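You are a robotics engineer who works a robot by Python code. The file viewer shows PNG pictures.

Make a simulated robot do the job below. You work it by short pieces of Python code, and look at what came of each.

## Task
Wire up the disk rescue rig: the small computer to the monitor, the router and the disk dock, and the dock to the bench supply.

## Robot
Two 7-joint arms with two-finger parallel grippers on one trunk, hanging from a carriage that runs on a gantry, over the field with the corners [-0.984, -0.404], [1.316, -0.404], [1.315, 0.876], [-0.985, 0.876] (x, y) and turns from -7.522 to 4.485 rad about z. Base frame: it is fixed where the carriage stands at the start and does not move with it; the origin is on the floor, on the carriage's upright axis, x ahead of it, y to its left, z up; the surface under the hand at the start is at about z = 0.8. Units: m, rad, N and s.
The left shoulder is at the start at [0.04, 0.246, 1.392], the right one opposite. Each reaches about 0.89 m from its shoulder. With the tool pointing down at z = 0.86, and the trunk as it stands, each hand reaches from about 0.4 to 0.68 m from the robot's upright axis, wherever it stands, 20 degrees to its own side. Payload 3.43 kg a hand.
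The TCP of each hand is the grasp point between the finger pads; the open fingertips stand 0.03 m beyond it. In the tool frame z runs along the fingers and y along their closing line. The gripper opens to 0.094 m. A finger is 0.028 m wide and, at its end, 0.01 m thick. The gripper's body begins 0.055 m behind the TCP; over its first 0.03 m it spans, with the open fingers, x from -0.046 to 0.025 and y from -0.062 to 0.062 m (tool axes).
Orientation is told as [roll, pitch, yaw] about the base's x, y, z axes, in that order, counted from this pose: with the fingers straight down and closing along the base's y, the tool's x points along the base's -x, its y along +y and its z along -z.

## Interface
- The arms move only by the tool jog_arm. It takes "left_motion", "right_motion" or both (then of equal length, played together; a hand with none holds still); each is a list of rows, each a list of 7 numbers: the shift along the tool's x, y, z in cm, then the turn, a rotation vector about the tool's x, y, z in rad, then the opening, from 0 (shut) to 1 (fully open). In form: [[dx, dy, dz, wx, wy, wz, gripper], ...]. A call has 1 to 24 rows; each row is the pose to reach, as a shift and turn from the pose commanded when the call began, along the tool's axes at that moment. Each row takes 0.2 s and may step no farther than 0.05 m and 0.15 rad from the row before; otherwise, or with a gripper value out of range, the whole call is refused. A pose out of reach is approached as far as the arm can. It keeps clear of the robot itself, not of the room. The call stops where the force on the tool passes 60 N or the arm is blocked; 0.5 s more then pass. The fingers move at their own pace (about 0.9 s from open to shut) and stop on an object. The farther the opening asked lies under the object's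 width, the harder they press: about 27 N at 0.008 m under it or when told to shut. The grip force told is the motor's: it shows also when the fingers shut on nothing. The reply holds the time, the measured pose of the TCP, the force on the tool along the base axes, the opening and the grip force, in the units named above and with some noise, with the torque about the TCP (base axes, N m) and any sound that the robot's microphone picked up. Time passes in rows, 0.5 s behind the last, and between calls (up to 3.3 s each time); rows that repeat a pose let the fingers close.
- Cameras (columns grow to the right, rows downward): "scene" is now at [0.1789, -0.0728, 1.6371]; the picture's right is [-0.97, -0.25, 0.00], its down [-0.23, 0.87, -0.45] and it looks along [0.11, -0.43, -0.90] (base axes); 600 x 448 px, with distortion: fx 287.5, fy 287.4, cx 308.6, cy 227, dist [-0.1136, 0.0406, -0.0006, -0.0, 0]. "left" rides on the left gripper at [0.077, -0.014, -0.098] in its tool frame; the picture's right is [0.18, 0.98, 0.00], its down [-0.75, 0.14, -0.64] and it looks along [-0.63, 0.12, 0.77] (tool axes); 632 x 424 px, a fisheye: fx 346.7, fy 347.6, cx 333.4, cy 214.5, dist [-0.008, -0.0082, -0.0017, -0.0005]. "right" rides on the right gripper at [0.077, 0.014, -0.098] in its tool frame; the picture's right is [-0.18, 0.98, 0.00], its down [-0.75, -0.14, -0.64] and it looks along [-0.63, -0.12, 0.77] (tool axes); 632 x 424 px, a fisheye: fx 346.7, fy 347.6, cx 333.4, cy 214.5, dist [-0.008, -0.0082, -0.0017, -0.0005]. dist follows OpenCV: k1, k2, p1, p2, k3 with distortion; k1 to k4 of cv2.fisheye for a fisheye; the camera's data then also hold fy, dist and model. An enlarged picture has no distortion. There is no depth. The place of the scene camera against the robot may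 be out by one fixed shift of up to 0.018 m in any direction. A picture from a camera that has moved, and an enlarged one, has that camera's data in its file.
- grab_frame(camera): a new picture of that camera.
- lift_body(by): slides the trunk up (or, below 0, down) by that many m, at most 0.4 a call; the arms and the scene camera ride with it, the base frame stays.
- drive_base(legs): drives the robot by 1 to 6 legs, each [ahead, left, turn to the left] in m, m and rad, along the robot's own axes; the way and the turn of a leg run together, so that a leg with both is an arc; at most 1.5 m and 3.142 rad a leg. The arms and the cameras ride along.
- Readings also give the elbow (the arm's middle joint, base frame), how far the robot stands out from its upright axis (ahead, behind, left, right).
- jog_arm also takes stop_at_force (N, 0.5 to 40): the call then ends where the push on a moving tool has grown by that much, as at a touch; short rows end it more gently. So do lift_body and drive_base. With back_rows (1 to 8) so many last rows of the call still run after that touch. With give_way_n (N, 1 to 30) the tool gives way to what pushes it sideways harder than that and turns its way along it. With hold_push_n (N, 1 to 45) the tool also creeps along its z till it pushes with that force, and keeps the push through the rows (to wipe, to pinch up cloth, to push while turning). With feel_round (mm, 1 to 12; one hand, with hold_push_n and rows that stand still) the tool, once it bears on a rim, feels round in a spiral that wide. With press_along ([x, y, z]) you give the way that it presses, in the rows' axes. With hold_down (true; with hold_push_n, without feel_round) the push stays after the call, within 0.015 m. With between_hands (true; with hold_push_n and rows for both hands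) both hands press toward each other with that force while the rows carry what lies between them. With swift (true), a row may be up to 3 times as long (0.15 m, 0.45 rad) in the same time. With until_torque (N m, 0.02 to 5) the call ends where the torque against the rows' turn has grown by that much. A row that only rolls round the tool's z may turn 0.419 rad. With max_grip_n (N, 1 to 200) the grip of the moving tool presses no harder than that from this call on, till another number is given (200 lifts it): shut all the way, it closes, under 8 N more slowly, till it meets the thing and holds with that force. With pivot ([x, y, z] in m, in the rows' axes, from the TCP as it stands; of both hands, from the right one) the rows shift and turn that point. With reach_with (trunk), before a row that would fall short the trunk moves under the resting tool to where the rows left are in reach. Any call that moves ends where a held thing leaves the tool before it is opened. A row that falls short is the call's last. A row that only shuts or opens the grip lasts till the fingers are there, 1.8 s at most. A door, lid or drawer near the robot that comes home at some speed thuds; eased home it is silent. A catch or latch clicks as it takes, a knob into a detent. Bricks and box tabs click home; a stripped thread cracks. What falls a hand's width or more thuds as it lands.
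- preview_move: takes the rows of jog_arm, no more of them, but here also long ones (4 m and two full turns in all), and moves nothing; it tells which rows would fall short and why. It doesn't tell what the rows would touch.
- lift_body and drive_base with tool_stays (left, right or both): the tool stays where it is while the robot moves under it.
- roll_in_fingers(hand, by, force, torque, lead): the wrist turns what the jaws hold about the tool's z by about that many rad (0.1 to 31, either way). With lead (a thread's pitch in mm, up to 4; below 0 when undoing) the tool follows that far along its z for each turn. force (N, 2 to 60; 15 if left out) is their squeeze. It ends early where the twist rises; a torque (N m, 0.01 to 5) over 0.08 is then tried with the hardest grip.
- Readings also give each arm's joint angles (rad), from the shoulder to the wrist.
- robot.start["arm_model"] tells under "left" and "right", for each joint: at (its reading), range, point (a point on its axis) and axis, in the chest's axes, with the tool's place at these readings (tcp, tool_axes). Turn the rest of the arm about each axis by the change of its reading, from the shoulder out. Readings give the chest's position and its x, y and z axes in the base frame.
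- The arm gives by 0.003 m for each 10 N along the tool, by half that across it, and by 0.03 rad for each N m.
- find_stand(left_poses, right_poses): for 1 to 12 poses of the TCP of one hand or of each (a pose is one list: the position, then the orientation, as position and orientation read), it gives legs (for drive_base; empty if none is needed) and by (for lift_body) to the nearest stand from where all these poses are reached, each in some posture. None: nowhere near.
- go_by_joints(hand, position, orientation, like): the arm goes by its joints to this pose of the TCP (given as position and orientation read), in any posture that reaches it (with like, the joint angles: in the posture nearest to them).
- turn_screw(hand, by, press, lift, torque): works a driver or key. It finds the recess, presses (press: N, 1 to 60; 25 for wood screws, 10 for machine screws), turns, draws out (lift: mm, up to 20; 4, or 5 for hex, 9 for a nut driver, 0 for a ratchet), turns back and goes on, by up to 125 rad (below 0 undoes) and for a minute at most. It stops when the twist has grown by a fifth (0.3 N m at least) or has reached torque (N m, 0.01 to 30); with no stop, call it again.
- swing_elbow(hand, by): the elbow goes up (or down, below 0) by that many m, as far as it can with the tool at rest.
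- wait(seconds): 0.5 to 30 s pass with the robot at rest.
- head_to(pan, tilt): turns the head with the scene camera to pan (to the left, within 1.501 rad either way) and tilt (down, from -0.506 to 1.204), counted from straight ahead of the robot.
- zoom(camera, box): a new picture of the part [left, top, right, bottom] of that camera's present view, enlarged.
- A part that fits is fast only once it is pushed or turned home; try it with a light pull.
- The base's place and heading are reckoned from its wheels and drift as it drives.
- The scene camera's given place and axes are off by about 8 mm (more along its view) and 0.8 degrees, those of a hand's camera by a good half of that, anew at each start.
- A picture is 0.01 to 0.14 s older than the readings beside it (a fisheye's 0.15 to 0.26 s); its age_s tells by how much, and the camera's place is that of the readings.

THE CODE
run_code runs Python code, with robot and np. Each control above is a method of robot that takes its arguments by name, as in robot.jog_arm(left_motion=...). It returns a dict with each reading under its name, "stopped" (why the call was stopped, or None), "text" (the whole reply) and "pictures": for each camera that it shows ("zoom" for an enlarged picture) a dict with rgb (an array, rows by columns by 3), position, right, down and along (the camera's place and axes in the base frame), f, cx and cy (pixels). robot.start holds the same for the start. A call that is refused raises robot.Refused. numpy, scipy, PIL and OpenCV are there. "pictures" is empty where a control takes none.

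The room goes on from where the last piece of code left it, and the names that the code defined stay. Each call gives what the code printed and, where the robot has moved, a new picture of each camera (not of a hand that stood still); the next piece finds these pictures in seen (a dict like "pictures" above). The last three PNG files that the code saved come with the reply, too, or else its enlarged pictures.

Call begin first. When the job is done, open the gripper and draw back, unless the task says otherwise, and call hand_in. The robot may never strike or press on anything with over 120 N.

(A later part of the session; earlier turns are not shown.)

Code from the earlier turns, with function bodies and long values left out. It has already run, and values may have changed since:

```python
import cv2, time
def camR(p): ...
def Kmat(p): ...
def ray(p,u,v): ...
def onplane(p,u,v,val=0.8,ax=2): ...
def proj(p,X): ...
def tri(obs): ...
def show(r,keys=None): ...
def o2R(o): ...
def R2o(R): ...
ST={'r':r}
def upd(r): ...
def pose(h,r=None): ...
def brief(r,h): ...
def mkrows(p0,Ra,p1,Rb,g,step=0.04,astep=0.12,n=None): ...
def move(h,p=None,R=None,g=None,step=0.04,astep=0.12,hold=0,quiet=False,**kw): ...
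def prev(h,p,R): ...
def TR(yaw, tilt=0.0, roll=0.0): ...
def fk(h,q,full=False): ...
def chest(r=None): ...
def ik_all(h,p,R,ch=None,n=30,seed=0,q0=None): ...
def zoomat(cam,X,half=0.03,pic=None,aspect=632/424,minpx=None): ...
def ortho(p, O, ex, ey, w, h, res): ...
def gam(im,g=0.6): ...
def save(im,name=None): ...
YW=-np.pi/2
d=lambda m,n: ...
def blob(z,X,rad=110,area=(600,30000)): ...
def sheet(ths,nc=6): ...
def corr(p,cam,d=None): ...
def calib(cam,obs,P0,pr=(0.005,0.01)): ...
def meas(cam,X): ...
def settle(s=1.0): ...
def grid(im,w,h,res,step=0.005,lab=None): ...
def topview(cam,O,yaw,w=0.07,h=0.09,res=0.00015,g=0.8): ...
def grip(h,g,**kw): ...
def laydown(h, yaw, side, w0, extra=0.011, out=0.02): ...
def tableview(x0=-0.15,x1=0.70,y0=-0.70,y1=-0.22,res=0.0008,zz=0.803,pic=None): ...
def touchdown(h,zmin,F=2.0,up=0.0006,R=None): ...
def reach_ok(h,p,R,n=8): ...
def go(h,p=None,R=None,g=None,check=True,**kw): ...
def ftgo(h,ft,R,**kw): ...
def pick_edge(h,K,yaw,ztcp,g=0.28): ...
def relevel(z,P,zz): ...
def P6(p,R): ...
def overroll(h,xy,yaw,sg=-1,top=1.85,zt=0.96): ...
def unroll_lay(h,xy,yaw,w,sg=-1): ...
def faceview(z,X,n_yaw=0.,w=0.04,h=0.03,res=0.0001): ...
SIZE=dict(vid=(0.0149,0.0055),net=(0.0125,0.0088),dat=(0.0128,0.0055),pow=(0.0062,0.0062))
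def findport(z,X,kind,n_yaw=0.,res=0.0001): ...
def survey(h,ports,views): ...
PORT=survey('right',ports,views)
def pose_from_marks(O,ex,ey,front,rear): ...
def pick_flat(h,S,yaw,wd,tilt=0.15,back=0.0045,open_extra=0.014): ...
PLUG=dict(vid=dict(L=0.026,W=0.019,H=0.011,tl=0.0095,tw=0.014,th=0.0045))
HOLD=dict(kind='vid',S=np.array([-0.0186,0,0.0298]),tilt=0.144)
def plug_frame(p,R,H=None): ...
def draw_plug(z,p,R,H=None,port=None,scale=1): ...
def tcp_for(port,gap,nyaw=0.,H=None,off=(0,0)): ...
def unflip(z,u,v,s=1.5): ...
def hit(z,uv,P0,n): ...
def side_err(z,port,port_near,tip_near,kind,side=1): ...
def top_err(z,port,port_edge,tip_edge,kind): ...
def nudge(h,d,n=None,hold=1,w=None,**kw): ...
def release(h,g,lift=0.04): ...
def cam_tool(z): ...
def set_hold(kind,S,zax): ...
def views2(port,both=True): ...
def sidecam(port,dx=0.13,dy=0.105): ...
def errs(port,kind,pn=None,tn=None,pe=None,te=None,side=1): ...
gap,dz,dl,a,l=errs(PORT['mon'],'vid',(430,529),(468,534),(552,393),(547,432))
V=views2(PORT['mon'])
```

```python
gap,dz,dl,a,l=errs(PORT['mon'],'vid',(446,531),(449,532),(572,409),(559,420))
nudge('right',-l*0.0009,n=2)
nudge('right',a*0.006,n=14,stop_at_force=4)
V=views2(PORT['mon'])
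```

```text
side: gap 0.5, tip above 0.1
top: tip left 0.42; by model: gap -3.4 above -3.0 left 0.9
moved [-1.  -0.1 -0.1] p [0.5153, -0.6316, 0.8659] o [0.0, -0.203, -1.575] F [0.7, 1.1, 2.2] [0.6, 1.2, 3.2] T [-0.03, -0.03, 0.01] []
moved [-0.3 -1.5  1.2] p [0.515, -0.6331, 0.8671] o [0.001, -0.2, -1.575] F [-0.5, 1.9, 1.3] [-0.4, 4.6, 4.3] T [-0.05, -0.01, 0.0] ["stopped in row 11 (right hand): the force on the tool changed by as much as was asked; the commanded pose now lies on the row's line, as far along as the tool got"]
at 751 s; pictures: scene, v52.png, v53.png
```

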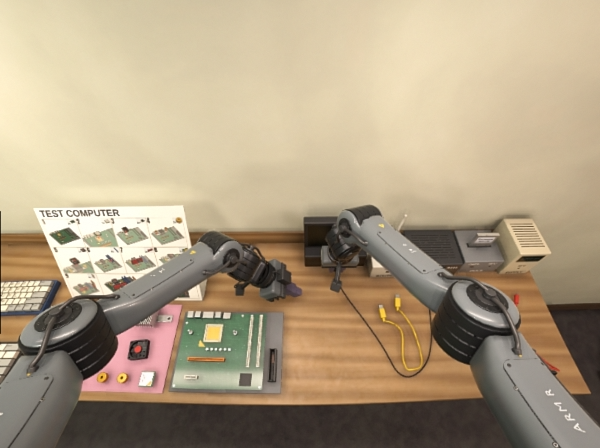

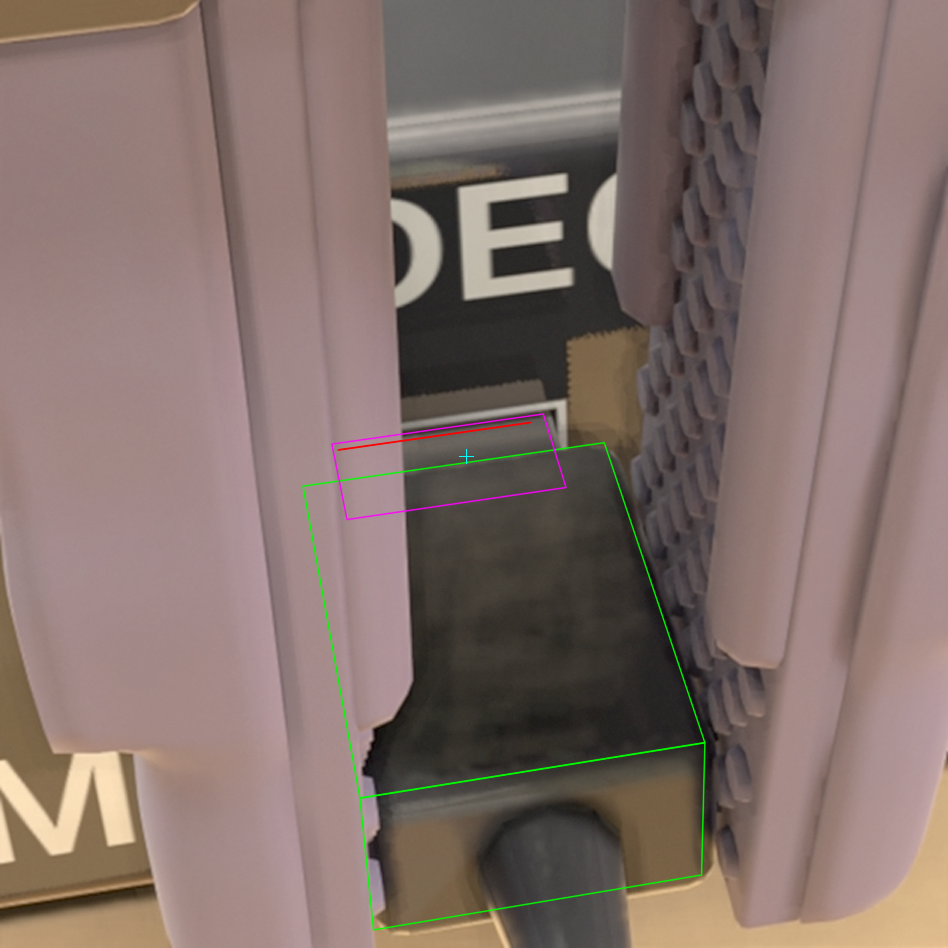

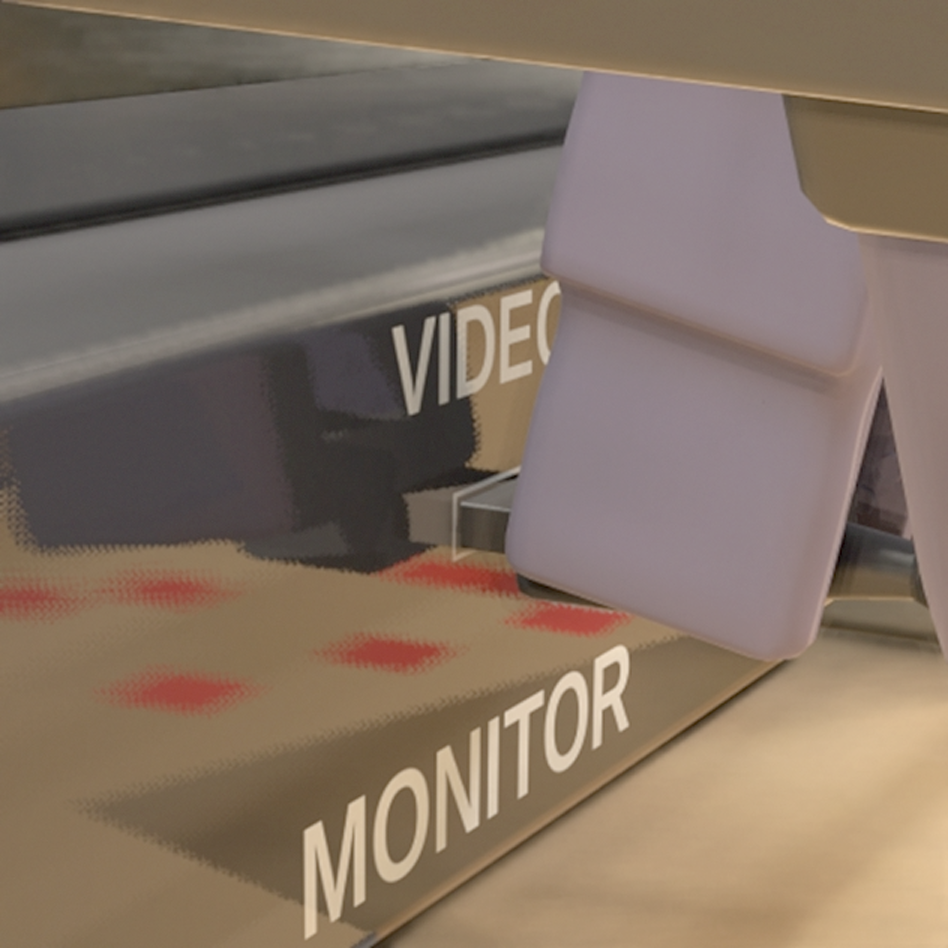

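```python
nudge('right',[0,0,0.0008],n=2)
nudge('right',a*0.010,n=16,stop_at_force=10)
nudge('right',a*0.013,n=20,stop_at_force=17)
V=views2(PORT['mon'])
```

```text
moved [0.  0.  0.1] p [0.515, -0.6331, 0.8672] o [0.001, -0.2, -1.575] F [0.4, 2.4, 1.8] [0.2, 2.6, 1.5] T [0.01, -0.03, 0.03] []
moved [ 0.  -4.3 -1.5] p [0.515, -0.6374, 0.8657] o [0.0, -0.196, -1.572] F [0.5, -0.4, -1.6] [0.0, 0.2, -1.2] T [0.02, -0.01, 0.06] ["stopped in row 15 (right hand): the force on the tool changed by as much as was asked; the commanded pose now lies on the row's line, as far along as the tool got"]
moved [-0.1 -1.7  0.1] p [0.5149, -0.6391, 0.8658] o [0.0, -0.193, -1.57] F [-1.4, 4.7, 1.5] [0.4, 5.3, 3.5] T [0.02, 0.01, 0.01] ['heard: snap', "stopped in row 13 (right hand): the force on the tool changed by as much as was asked; the commanded pose now lies on the row's line, as far along as the tool got"]
at 760 s; pictures: scene, right, v54.png, v55.png
```

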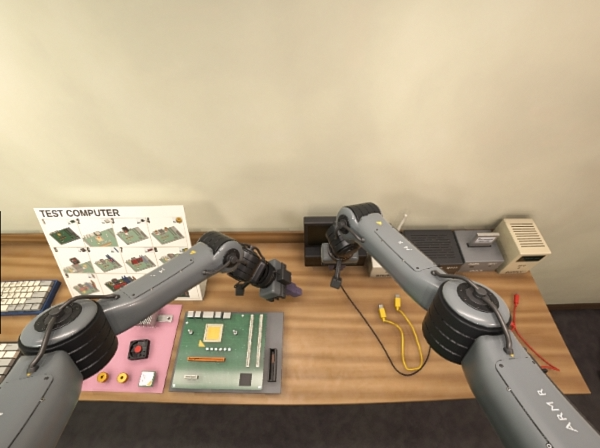

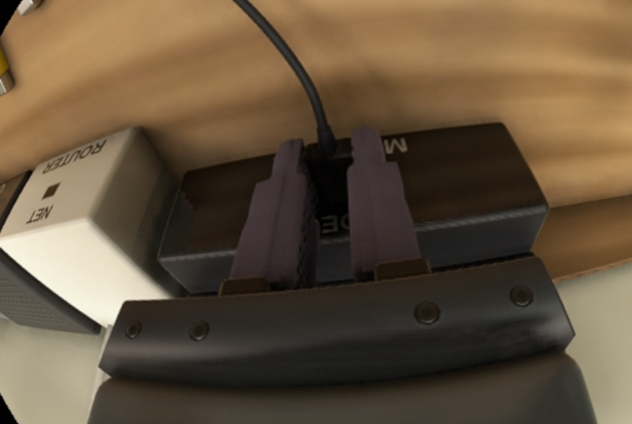

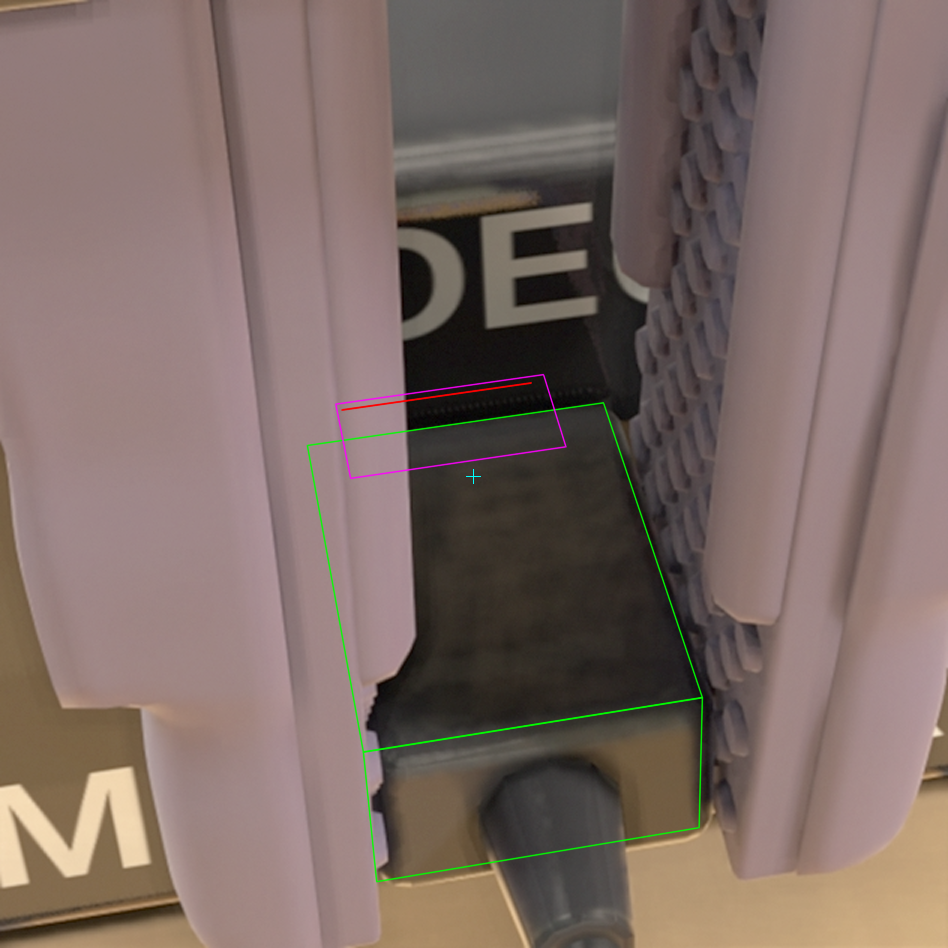

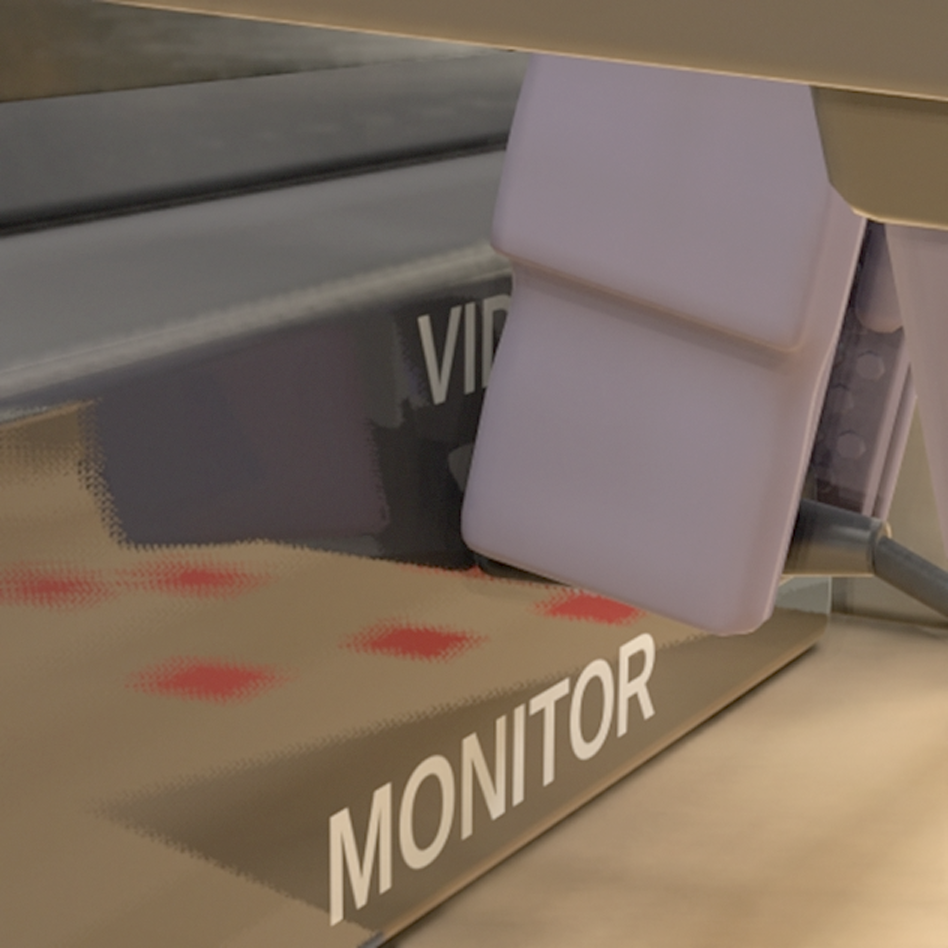

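```python
def tug_release(port,a,wd,left=True):
    nudge('right',-a*0.0025,n=4)
    nudge('right',-a*0.003,n=10,stop_at_force=4)
    nudge('right',a*0.009,n=12,stop_at_force=13)
    release('right',(wd+0.013)/0.094)
    for cam in (('right','left') if left else ('right',)):
        z=corr(zoomat(cam,port-a*0.012),cam); save(gam(z['rgb'],0.6)[::-1,::-1])
tug_release(PORT['mon'],a,0.019)
```

```text
moved [ 0.   0.1 -0.1] p [0.5149, -0.639, 0.8657] o [0.003, -0.198, -1.571] F [1.3, 1.5, 2.8] [1.1, 1.5, 1.5] T [-0.04, -0.02, 0.08] []
moved [0. 0. 0.] p [0.5149, -0.639, 0.8657] o [0.003, -0.198, -1.571] F [-0.1, 0.0, -0.6] [1.4, -0.7, 0.0] T [0.0, -0.07, 0.01] ["stopped in row 6 (right hand): the force on the tool changed by as much as was asked; the commanded pose now lies on the row's line, as far along as the tool got"]
moved [ 0.  -0.1  0.1] p [0.5149, -0.6391, 0.8658] o [0.002, -0.193, -1.571] F [1.1, 5.2, 2.8] [0.7, 5.9, 4.5] T [-0.01, -0.02, -0.02] ["stopped in row 9 (right hand): the force on the tool changed by as much as was asked; the commanded pose now lies on the row's line, as far along as the tool got"]
moved [0.  0.1 0. ] p [0.5149, -0.639, 0.8658] o [-0.001, -0.194, -1.571] F [0.4, -1.1, -3.5] [0.5, -2.4, -4.5] T [0.06, -0.03, 0.01] []
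t=771.6 right p=[0.515, -0.6391, 0.8657] o=[-0.001, -0.194, -1.572] F=[0.5, 0.8, -0.4] T=[0.01, -0.01, 0.0] w=0.0321 gf=0.1 stopped=None
at 776 s; pictures: scene, right, v56.png, v57.png
```

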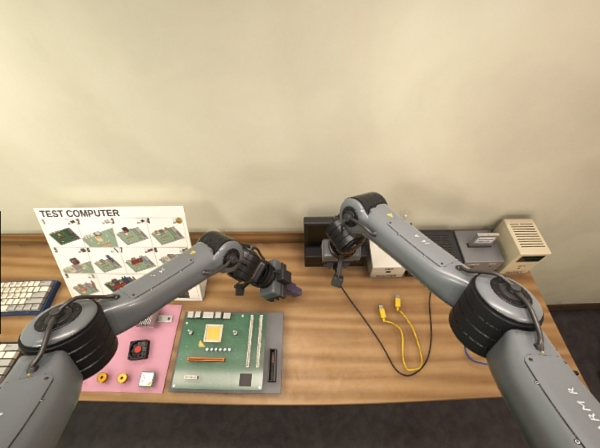

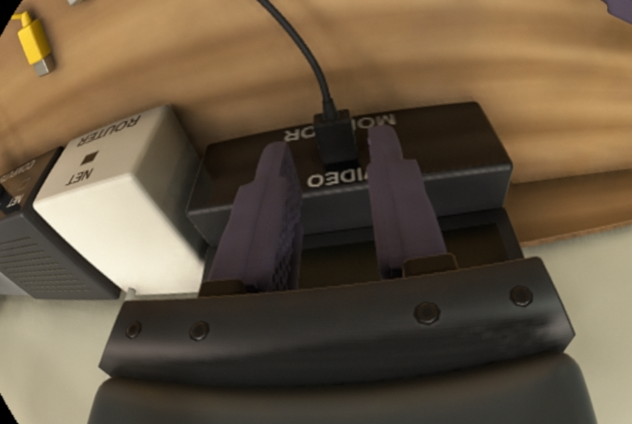

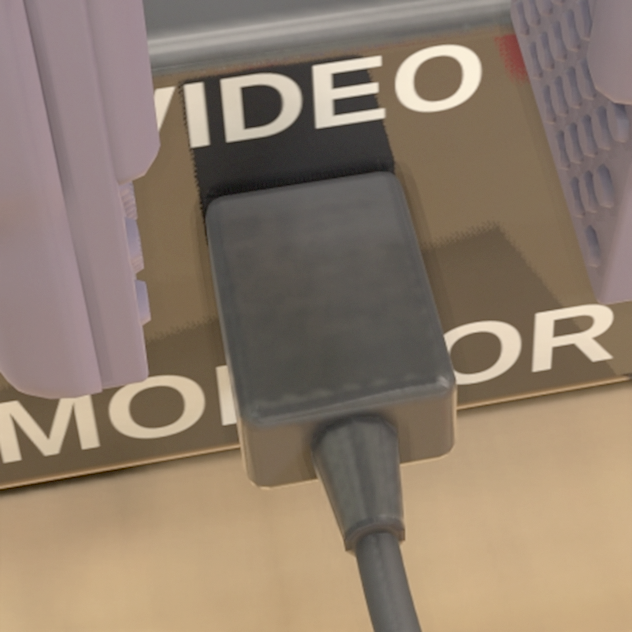

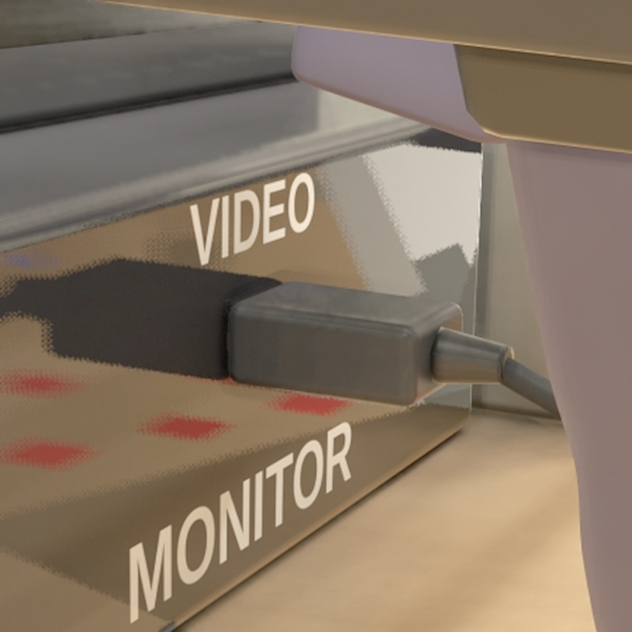

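```python
go('left',[0.70,-0.50,0.95],TR(-np.pi+0.1,0.6),step=0.02)
go('left',[0.80,-0.40,1.05],TR(-2.2,0.5))
go('right',[0.50,-0.56,0.95],TR(YW,0.2),g=0.45)
r=upd(robot.drive_base(legs=[[-0.02,-0.14,0]])); r=settle(); print(r['robot x, y, heading'],r['chest position']); brief(r,'right')
go('right',[0.338,-0.545,0.875],TR(-1.7,0.0),quiet=False)
O=np.array([0.338,-0.545,0.8156]); z,ex,ey=topview('right',O,-1.7,w=0.07,h=0.07,res=0.0001,g=0.9)
for p,R in [([0.33,-0.53,0.96],TR(-1.75,0,1.85)),([0.32,-0.53,0.83],TR(-1.75,0,0.97))]: prev('right',p,R)
```

```text
[0.4588, 0.0194, -1.579] [0.4633, 0.0196, 1.3509]
t=786.5 right p=[0.3589, -0.5376, 0.9512] o=[-0.002, -0.202, -1.572] F=[0.0, 0.6, 0.0] T=[0.01, 0.0, 0.0] w=0.0419 gf=0.1 stopped=None
t=788.6 right p=[0.3358, -0.5457, 0.8754] o=[0.003, -0.006, -1.695] F=[-0.1, 0.9, -0.4] T=[0.0, 0.0, 0.0] w=0.0419 gf=0.0 stopped=None
every row is in reach
every row is in reach
at 789 s; pictures: scene, right, left, v58.png
```

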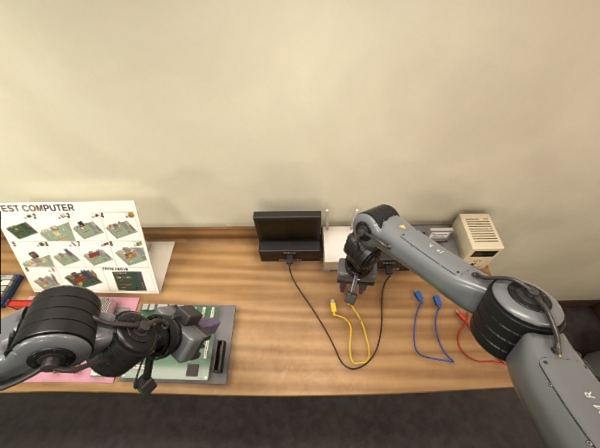

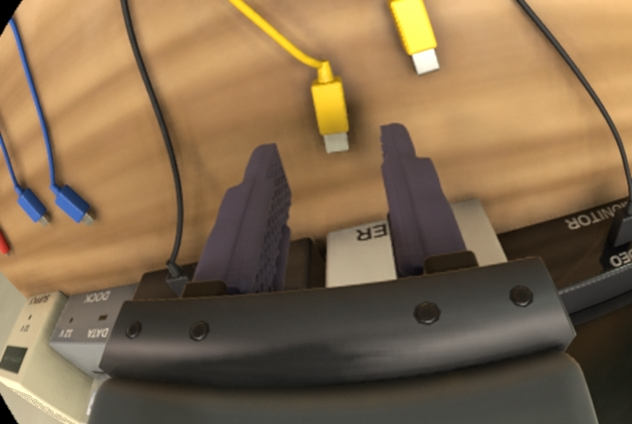

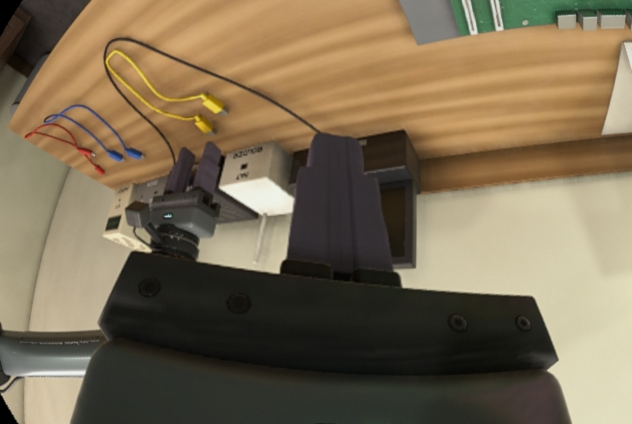

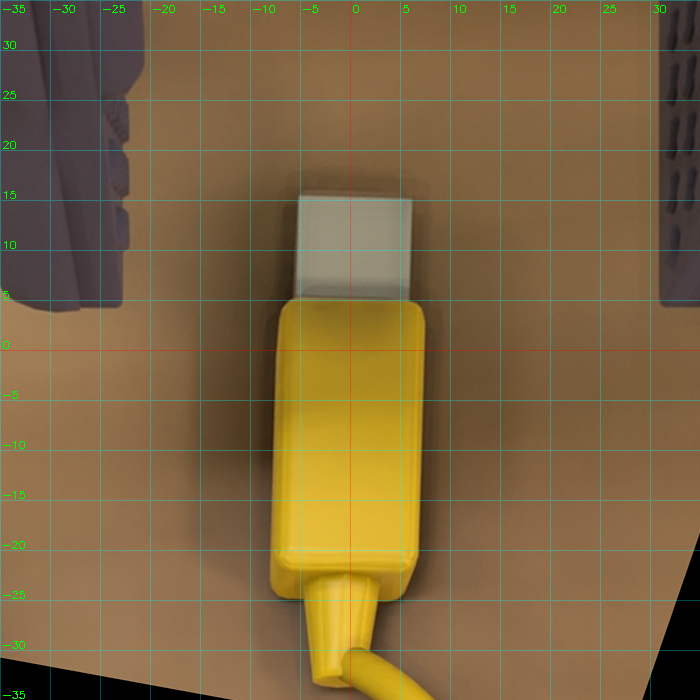

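```python
PLUG['net']=dict(L=0.026,W=0.015,H=0.0126,tl=0.0135,tw=0.0117,th=0.008)
SIZE['net']=(0.0127,0.0089)
A=relevel(z,O+ex*0.0002+ey*0.0052,0.8126); B=relevel(z,O-ex*0.0005-ey*0.0212,0.8126); yw=float(np.arctan2(*(A-B)[1::-1])); print(A,yw,np.linalg.norm(A-B))
r=pick_flat('right',A,yw,0.015,tilt=0.15)
set_hold('net',A,0.8063)
p,R=pose('right')
go('right',p+[0,0,0.03],R,step=0.01)
T,R=tcp_for(PORT['cnet']+[0,0,-0.0005],0.010)
go('right',T+[0.01,0.02,0.012],R,step=0.012)
go('right',T,R,step=0.005,quiet=False); print(T)
sidecam(PORT['cnet'])
V=views2(PORT['cnet'])
```

```text
[ 0.3367 -0.5516  0.8126] -1.7265089402804683 0.02691743503868538
t=792.7 right p=[0.343, -0.5294, 0.8457] o=[-0.001, -0.15, -1.726] F=[0.6, -0.3, 0.7] T=[0.01, 0.0, -0.04] w=0.0287 gf=0.0 stopped=None
err [-0.0028  0.0003 -0.0004]
t=794.3 right p=[0.3383, -0.5289, 0.8441] o=[-0.001, -0.15, -1.726] F=[0.0, -0.5, 0.2] T=[0.03, 0.0, -0.01] w=0.0287 gf=0.0 stopped=None
touch True 0.8323 t=798.8 right p=[0.3412, -0.5267, 0.8326] o=[-0.001, -0.15, -1.726] F=[-0.2, 0.4, 0.2] T=[0.02, -0.01, 0.01] w=0.0287 gf=0.0 stopped=None
T [ 0.3402 -0.5291  0.8323]
t=800.4 right p=[0.341, -0.5265, 0.8327] o=[0.0, -0.158, -1.727] F=[0.1, 0.2, -0.3] T=[-0.06, 0.01, 0.0] w=0.0139 gf=27.1 stopped=None
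shoulder in tool [-0.0203 -0.0013  0.0299] [-0.021  -0.0004  0.0301]
{'kind': 'net', 'S': array([-0.0203,  0.    ,  0.0299]), 'tilt': 0.15799999999999992}
t=807.7 right p=[0.2689, -0.5748, 0.8684] o=[0.001, -0.157, -1.569] F=[-0.2, -0.4, 0.3] T=[0.0, 0.02, 0.0] w=0.0139 gf=26.8 stopped=None
[ 0.2676 -0.5742  0.8674]
t=814.4 left p=[0.399, -0.5163, 0.8654] o=[0.0, -0.599, -3.123] F=[-0.1, -0.4, 0.3] T=[0.01, -0.04, -0.01] w=0.0001 gf=10.5 stopped=None
[0.7341, -0.3186, 1.1907]
at 814 s; pictures: scene, right, left, v59.png, v60.png, v61.png
```

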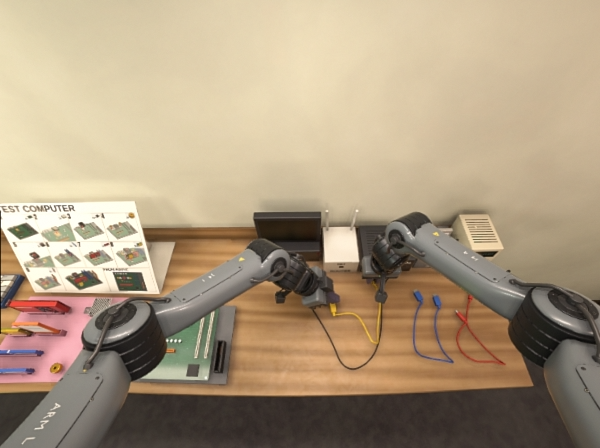

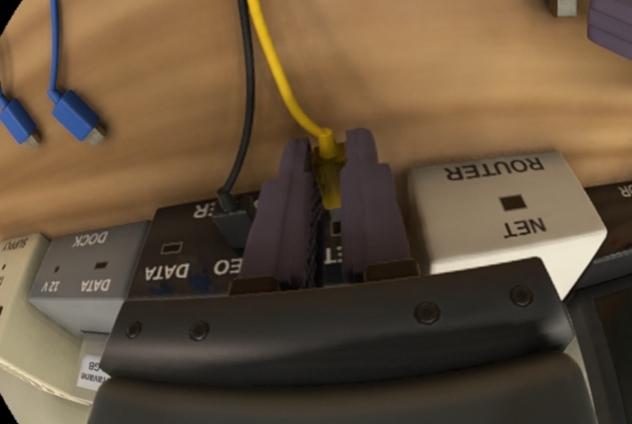

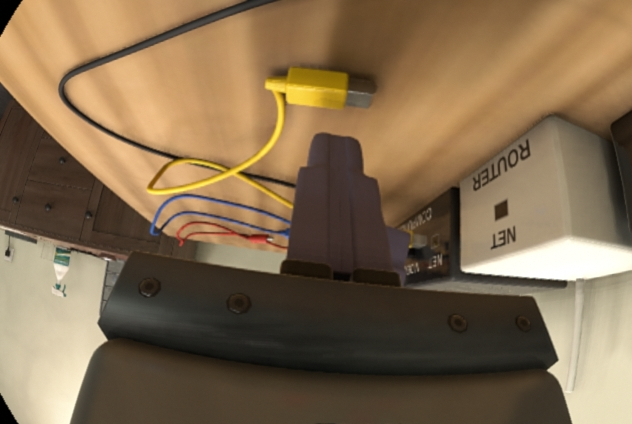

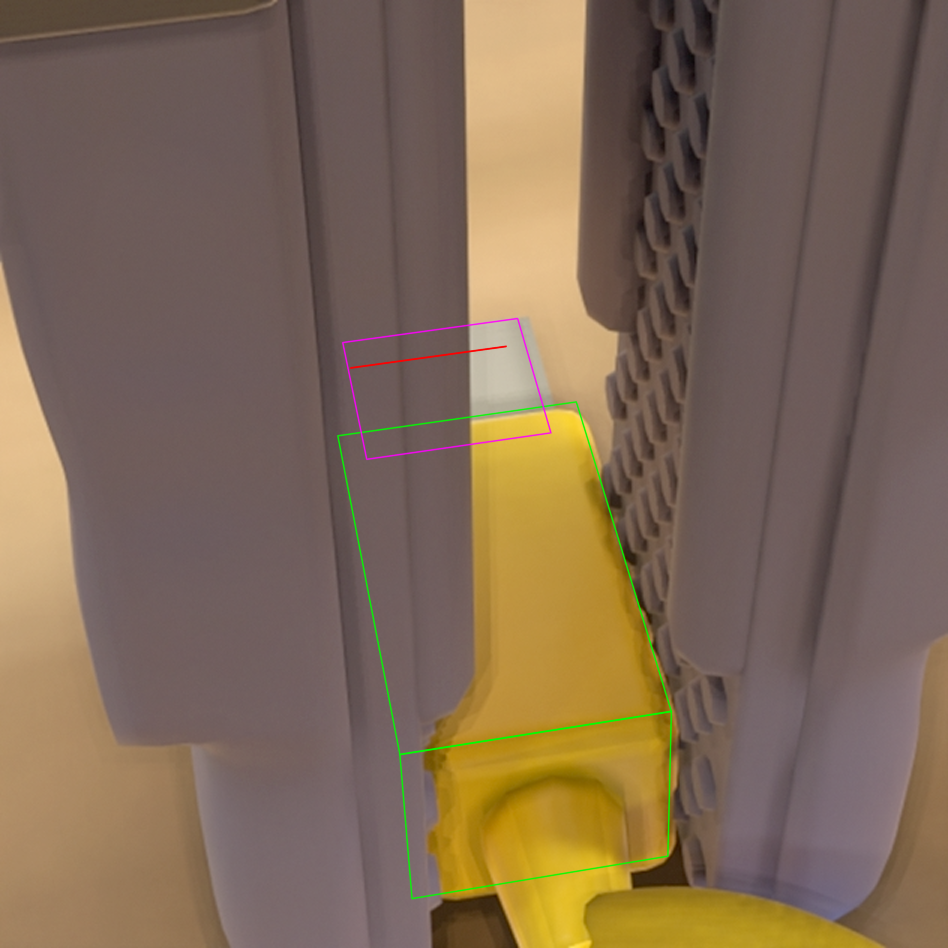

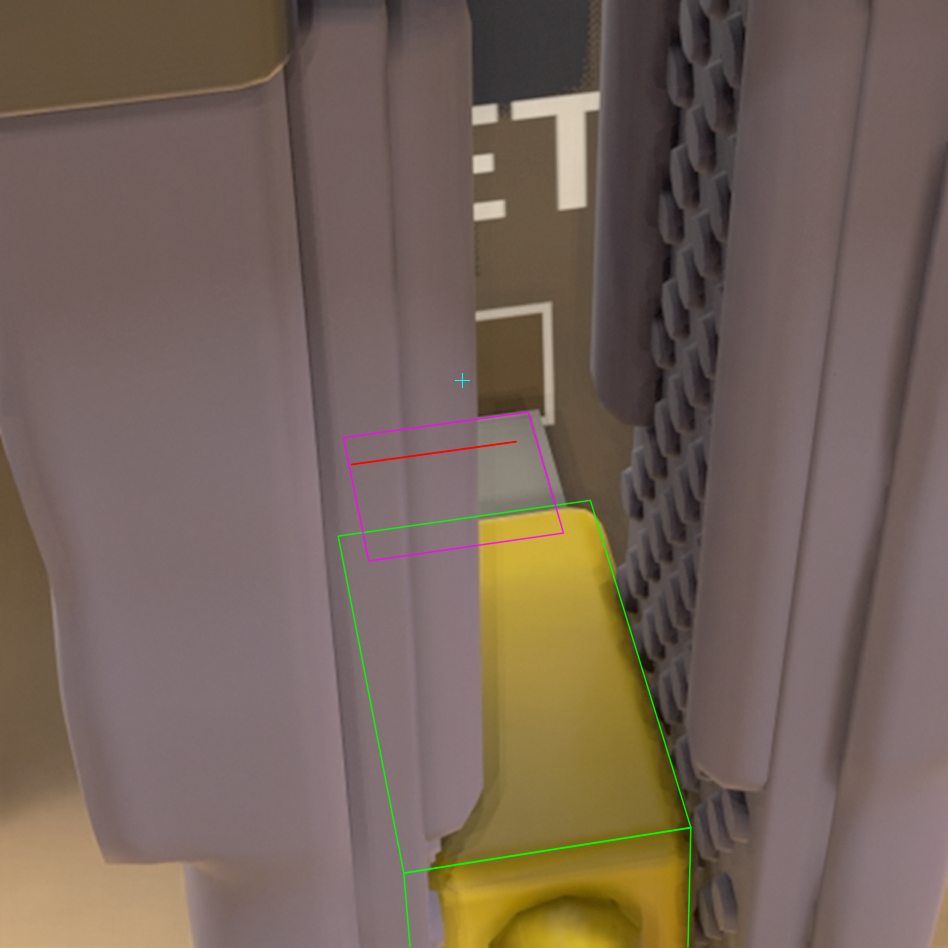

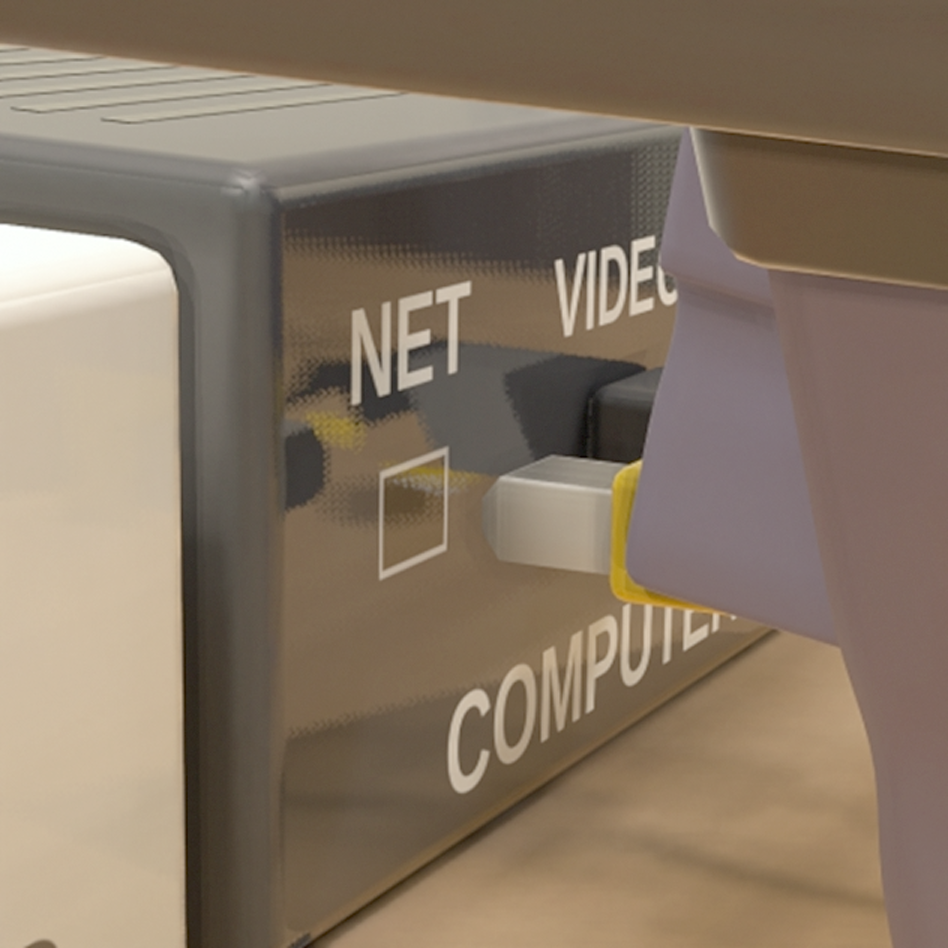

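```python
PLUG['net']['W']=0.014; HOLD['S'][1]=-0.0004
gap,dz,dl,a,l=errs(PORT['cnet'],'net',(381,526),(483,517),(544,365),(546,435))
nudge('right',a*(gap-0.003)-l*dl-np.array([0,0,dz-0.0005]))
V=views2(PORT['cnet'])
```

```text
side: gap 10.6, tip above 2.5
top: tip left 1.69; by model: gap 8.2 above 0.7 left 2.0
moved [-2.9 -6.4 -2. ] p [0.266, -0.5812, 0.8664] o [0.001, -0.157, -1.569] F [-0.3, 0.3, 1.0] [-0.4, 0.2, -0.2] T [0.0, 0.02, 0.0] []
at 817 s; pictures: scene, right, v62.png, v63.png
```

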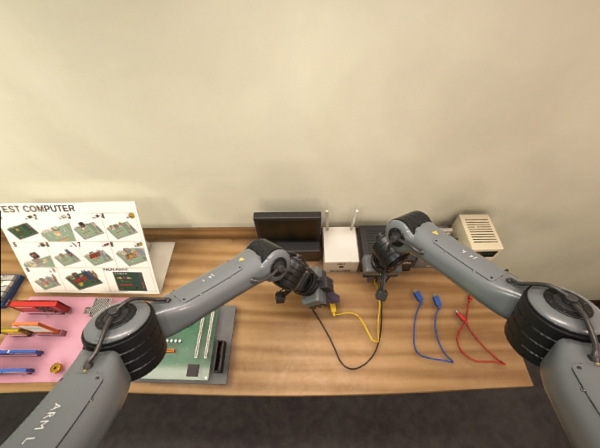

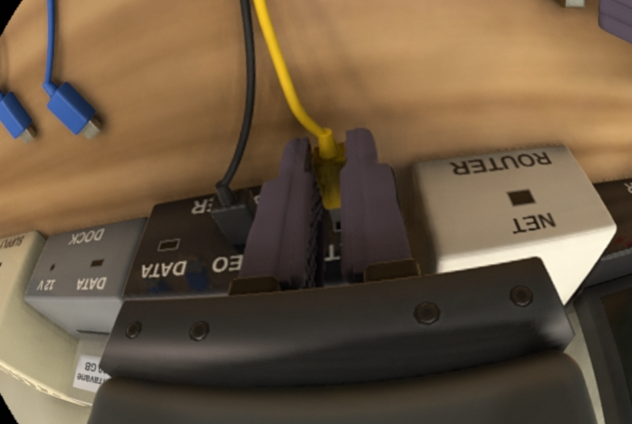

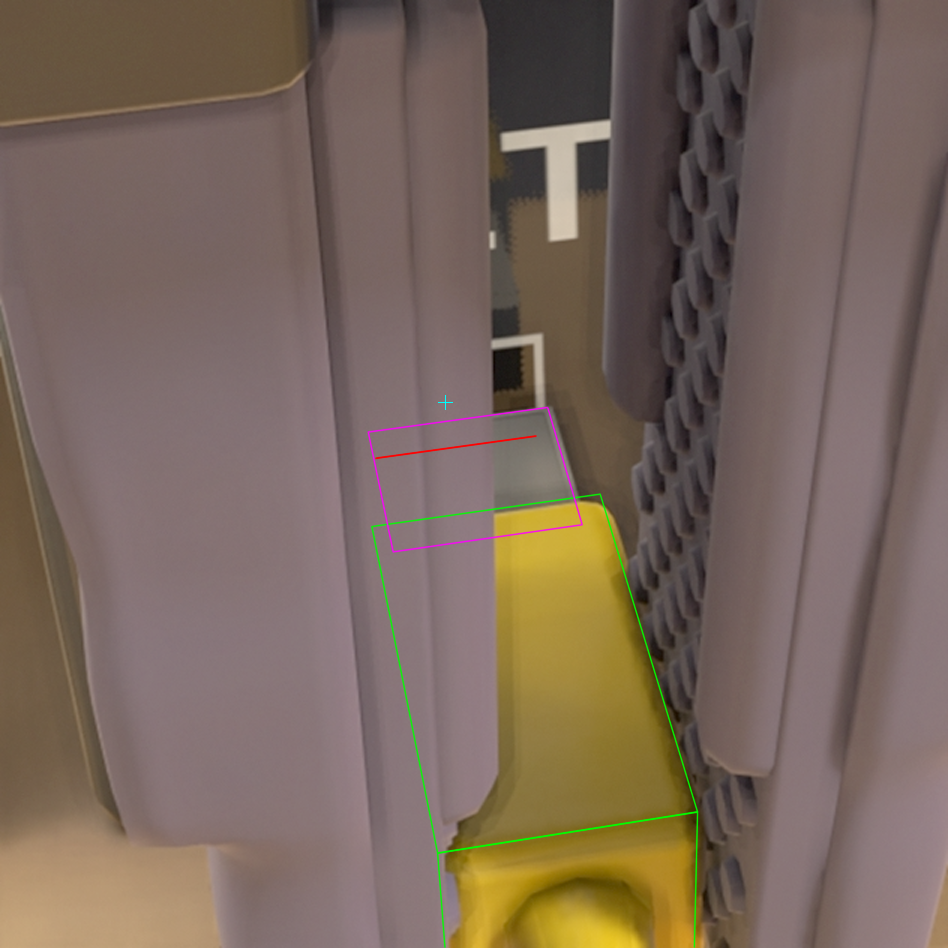

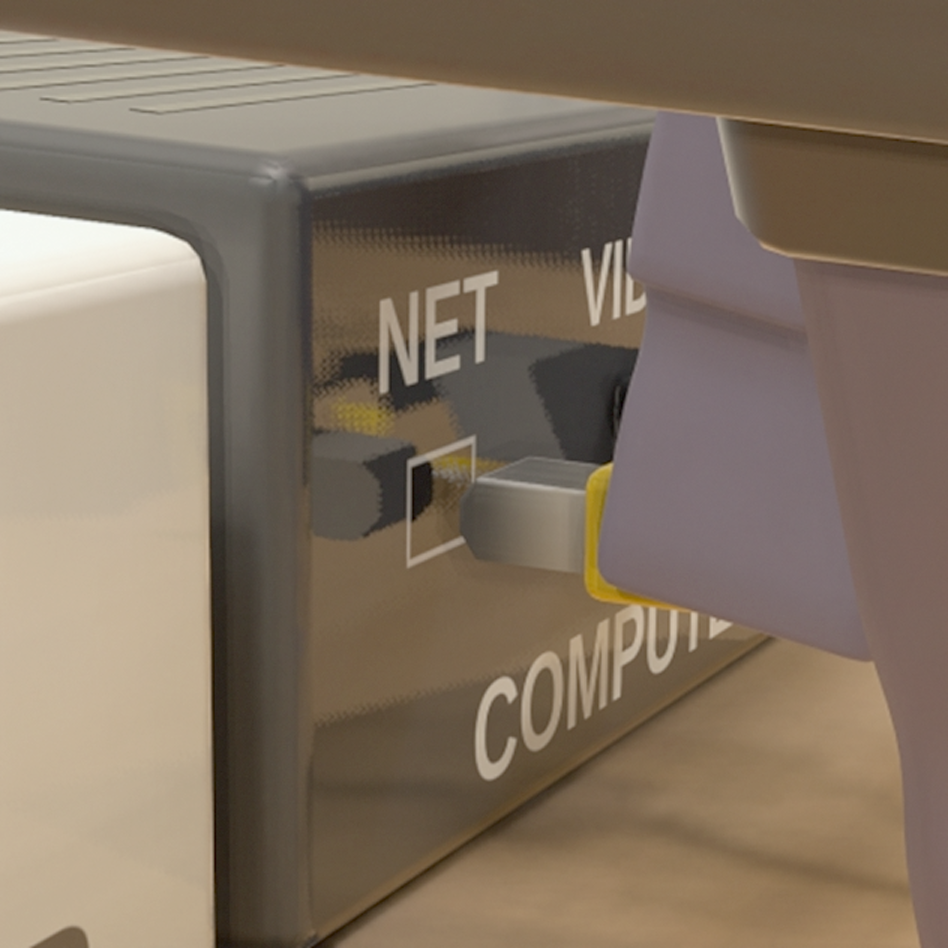

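```python
gap,dz,dl,a,l=errs(PORT['cnet'],'net',(409,514),(460,519),(536,390),(558,430))
nudge('right',a*(gap-0.002)-l*dl*0.8-np.array([0,0,dz-0.0003]),n=4)
nudge('right',a*0.007,n=14,stop_at_force=4)
V=views2(PORT['cnet'])
```

```text
side: gap 4.2, tip above -0.3
top: tip left -0.87; by model: gap 1.5 above -2.6 left -0.6
moved [ 2.8 -4.1  0.8] p [0.2688, -0.5853, 0.8672] o [0.001, -0.157, -1.569] F [0.5, 0.7, -0.4] [-0.5, 0.2, 0.2] T [0.01, 0.0, 0.01] []
moved [-0.8 -4.5 -1.8] p [0.268, -0.5898, 0.8654] o [-0.001, -0.157, -1.57] F [-0.6, 0.3, -1.0] [-1.1, 0.4, -1.1] T [-0.06, 0.05, -0.07] ["stopped in row 14 (right hand): the force on the tool changed by as much as was asked; the commanded pose now lies on the row's line, as far along as the tool got"]
at 823 s; pictures: scene, right, v64.png, v65.png
```

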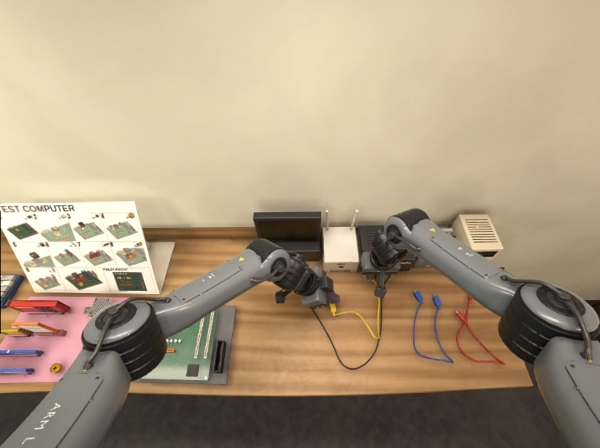

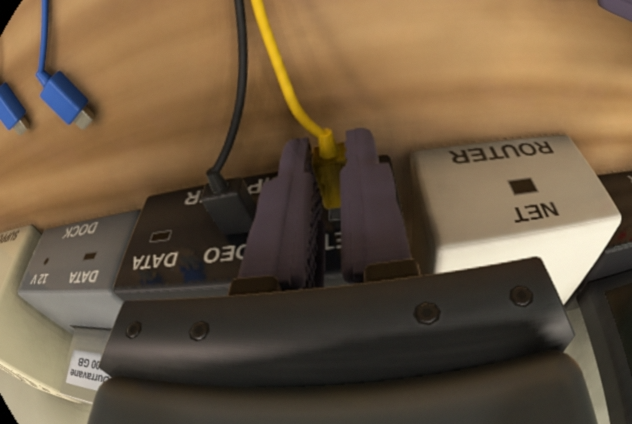

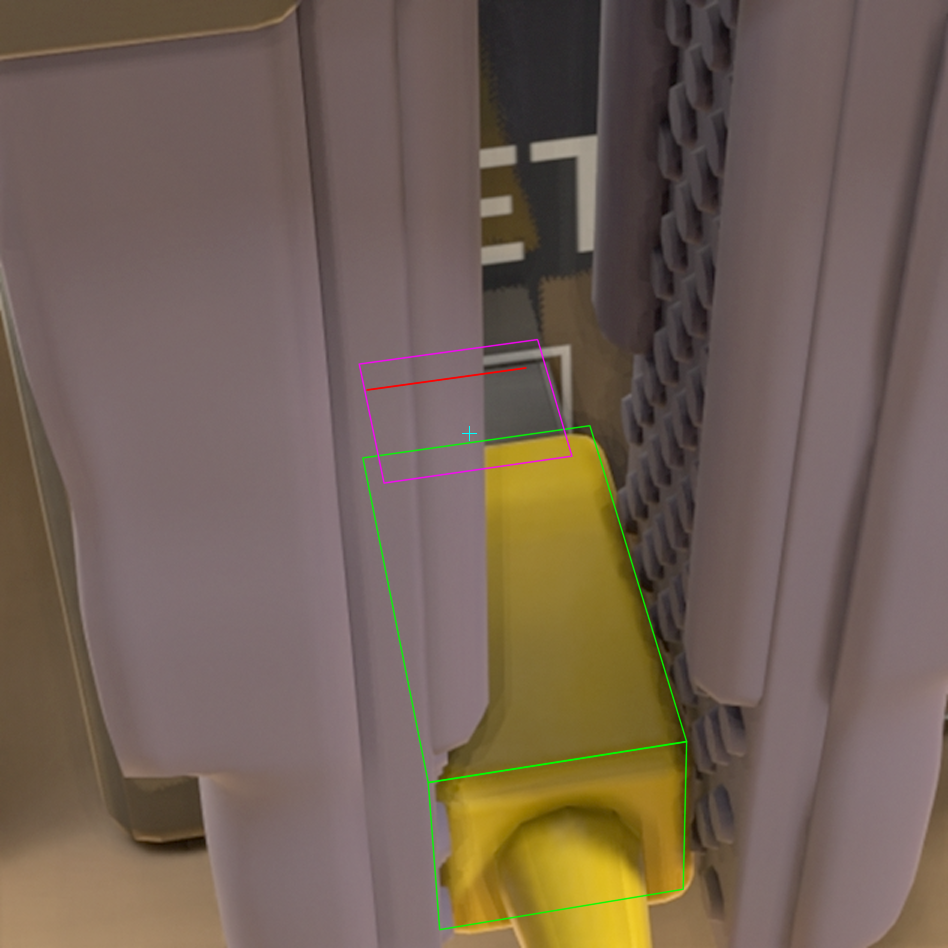

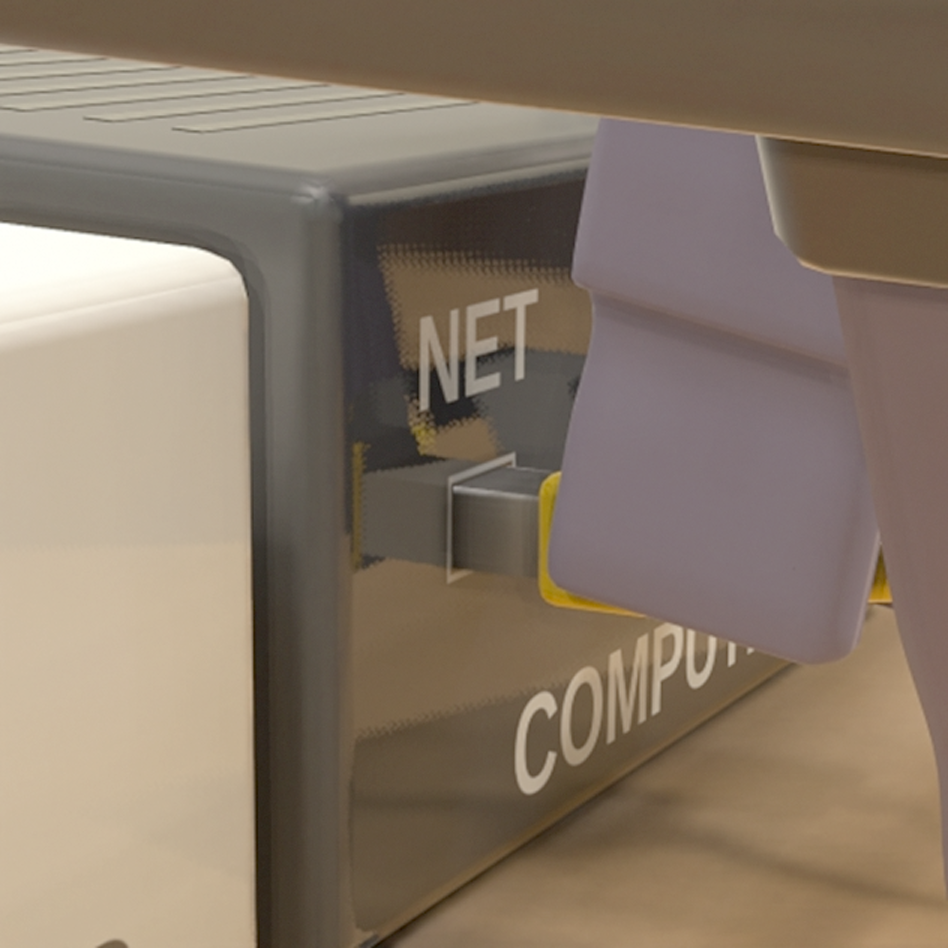

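```python
nudge('right',a*0.012-l*0.0004,n=18,stop_at_force=10)
nudge('right',a*0.014,n=20,stop_at_force=18)
V=views2(PORT['cnet'])
```

```text
moved [ 0.7 -4.5  0.9] p [0.2687, -0.5943, 0.8663] o [0.001, -0.15, -1.566] F [0.2, 1.8, -2.0] [-0.9, 1.7, -2.9] T [0.11, 0.02, -0.04] ["stopped in row 17 (right hand): the force on the tool changed by as much as was asked; the commanded pose now lies on the row's line, as far along as the tool got"]
moved [-0.2 -6.6 -0.6] p [0.2685, -0.6009, 0.8657] o [0.001, -0.149, -1.566] F [-0.4, 6.4, 1.5] [-1.6, 6.3, 1.0] T [0.09, 0.04, 0.01] ['heard: snap', "stopped in row 17 (right hand): the force on the tool changed by as much as was asked; the commanded pose now lies on the row's line, as far along as the tool got"]
at 833 s; pictures: scene, right, v66.png, v67.png
```

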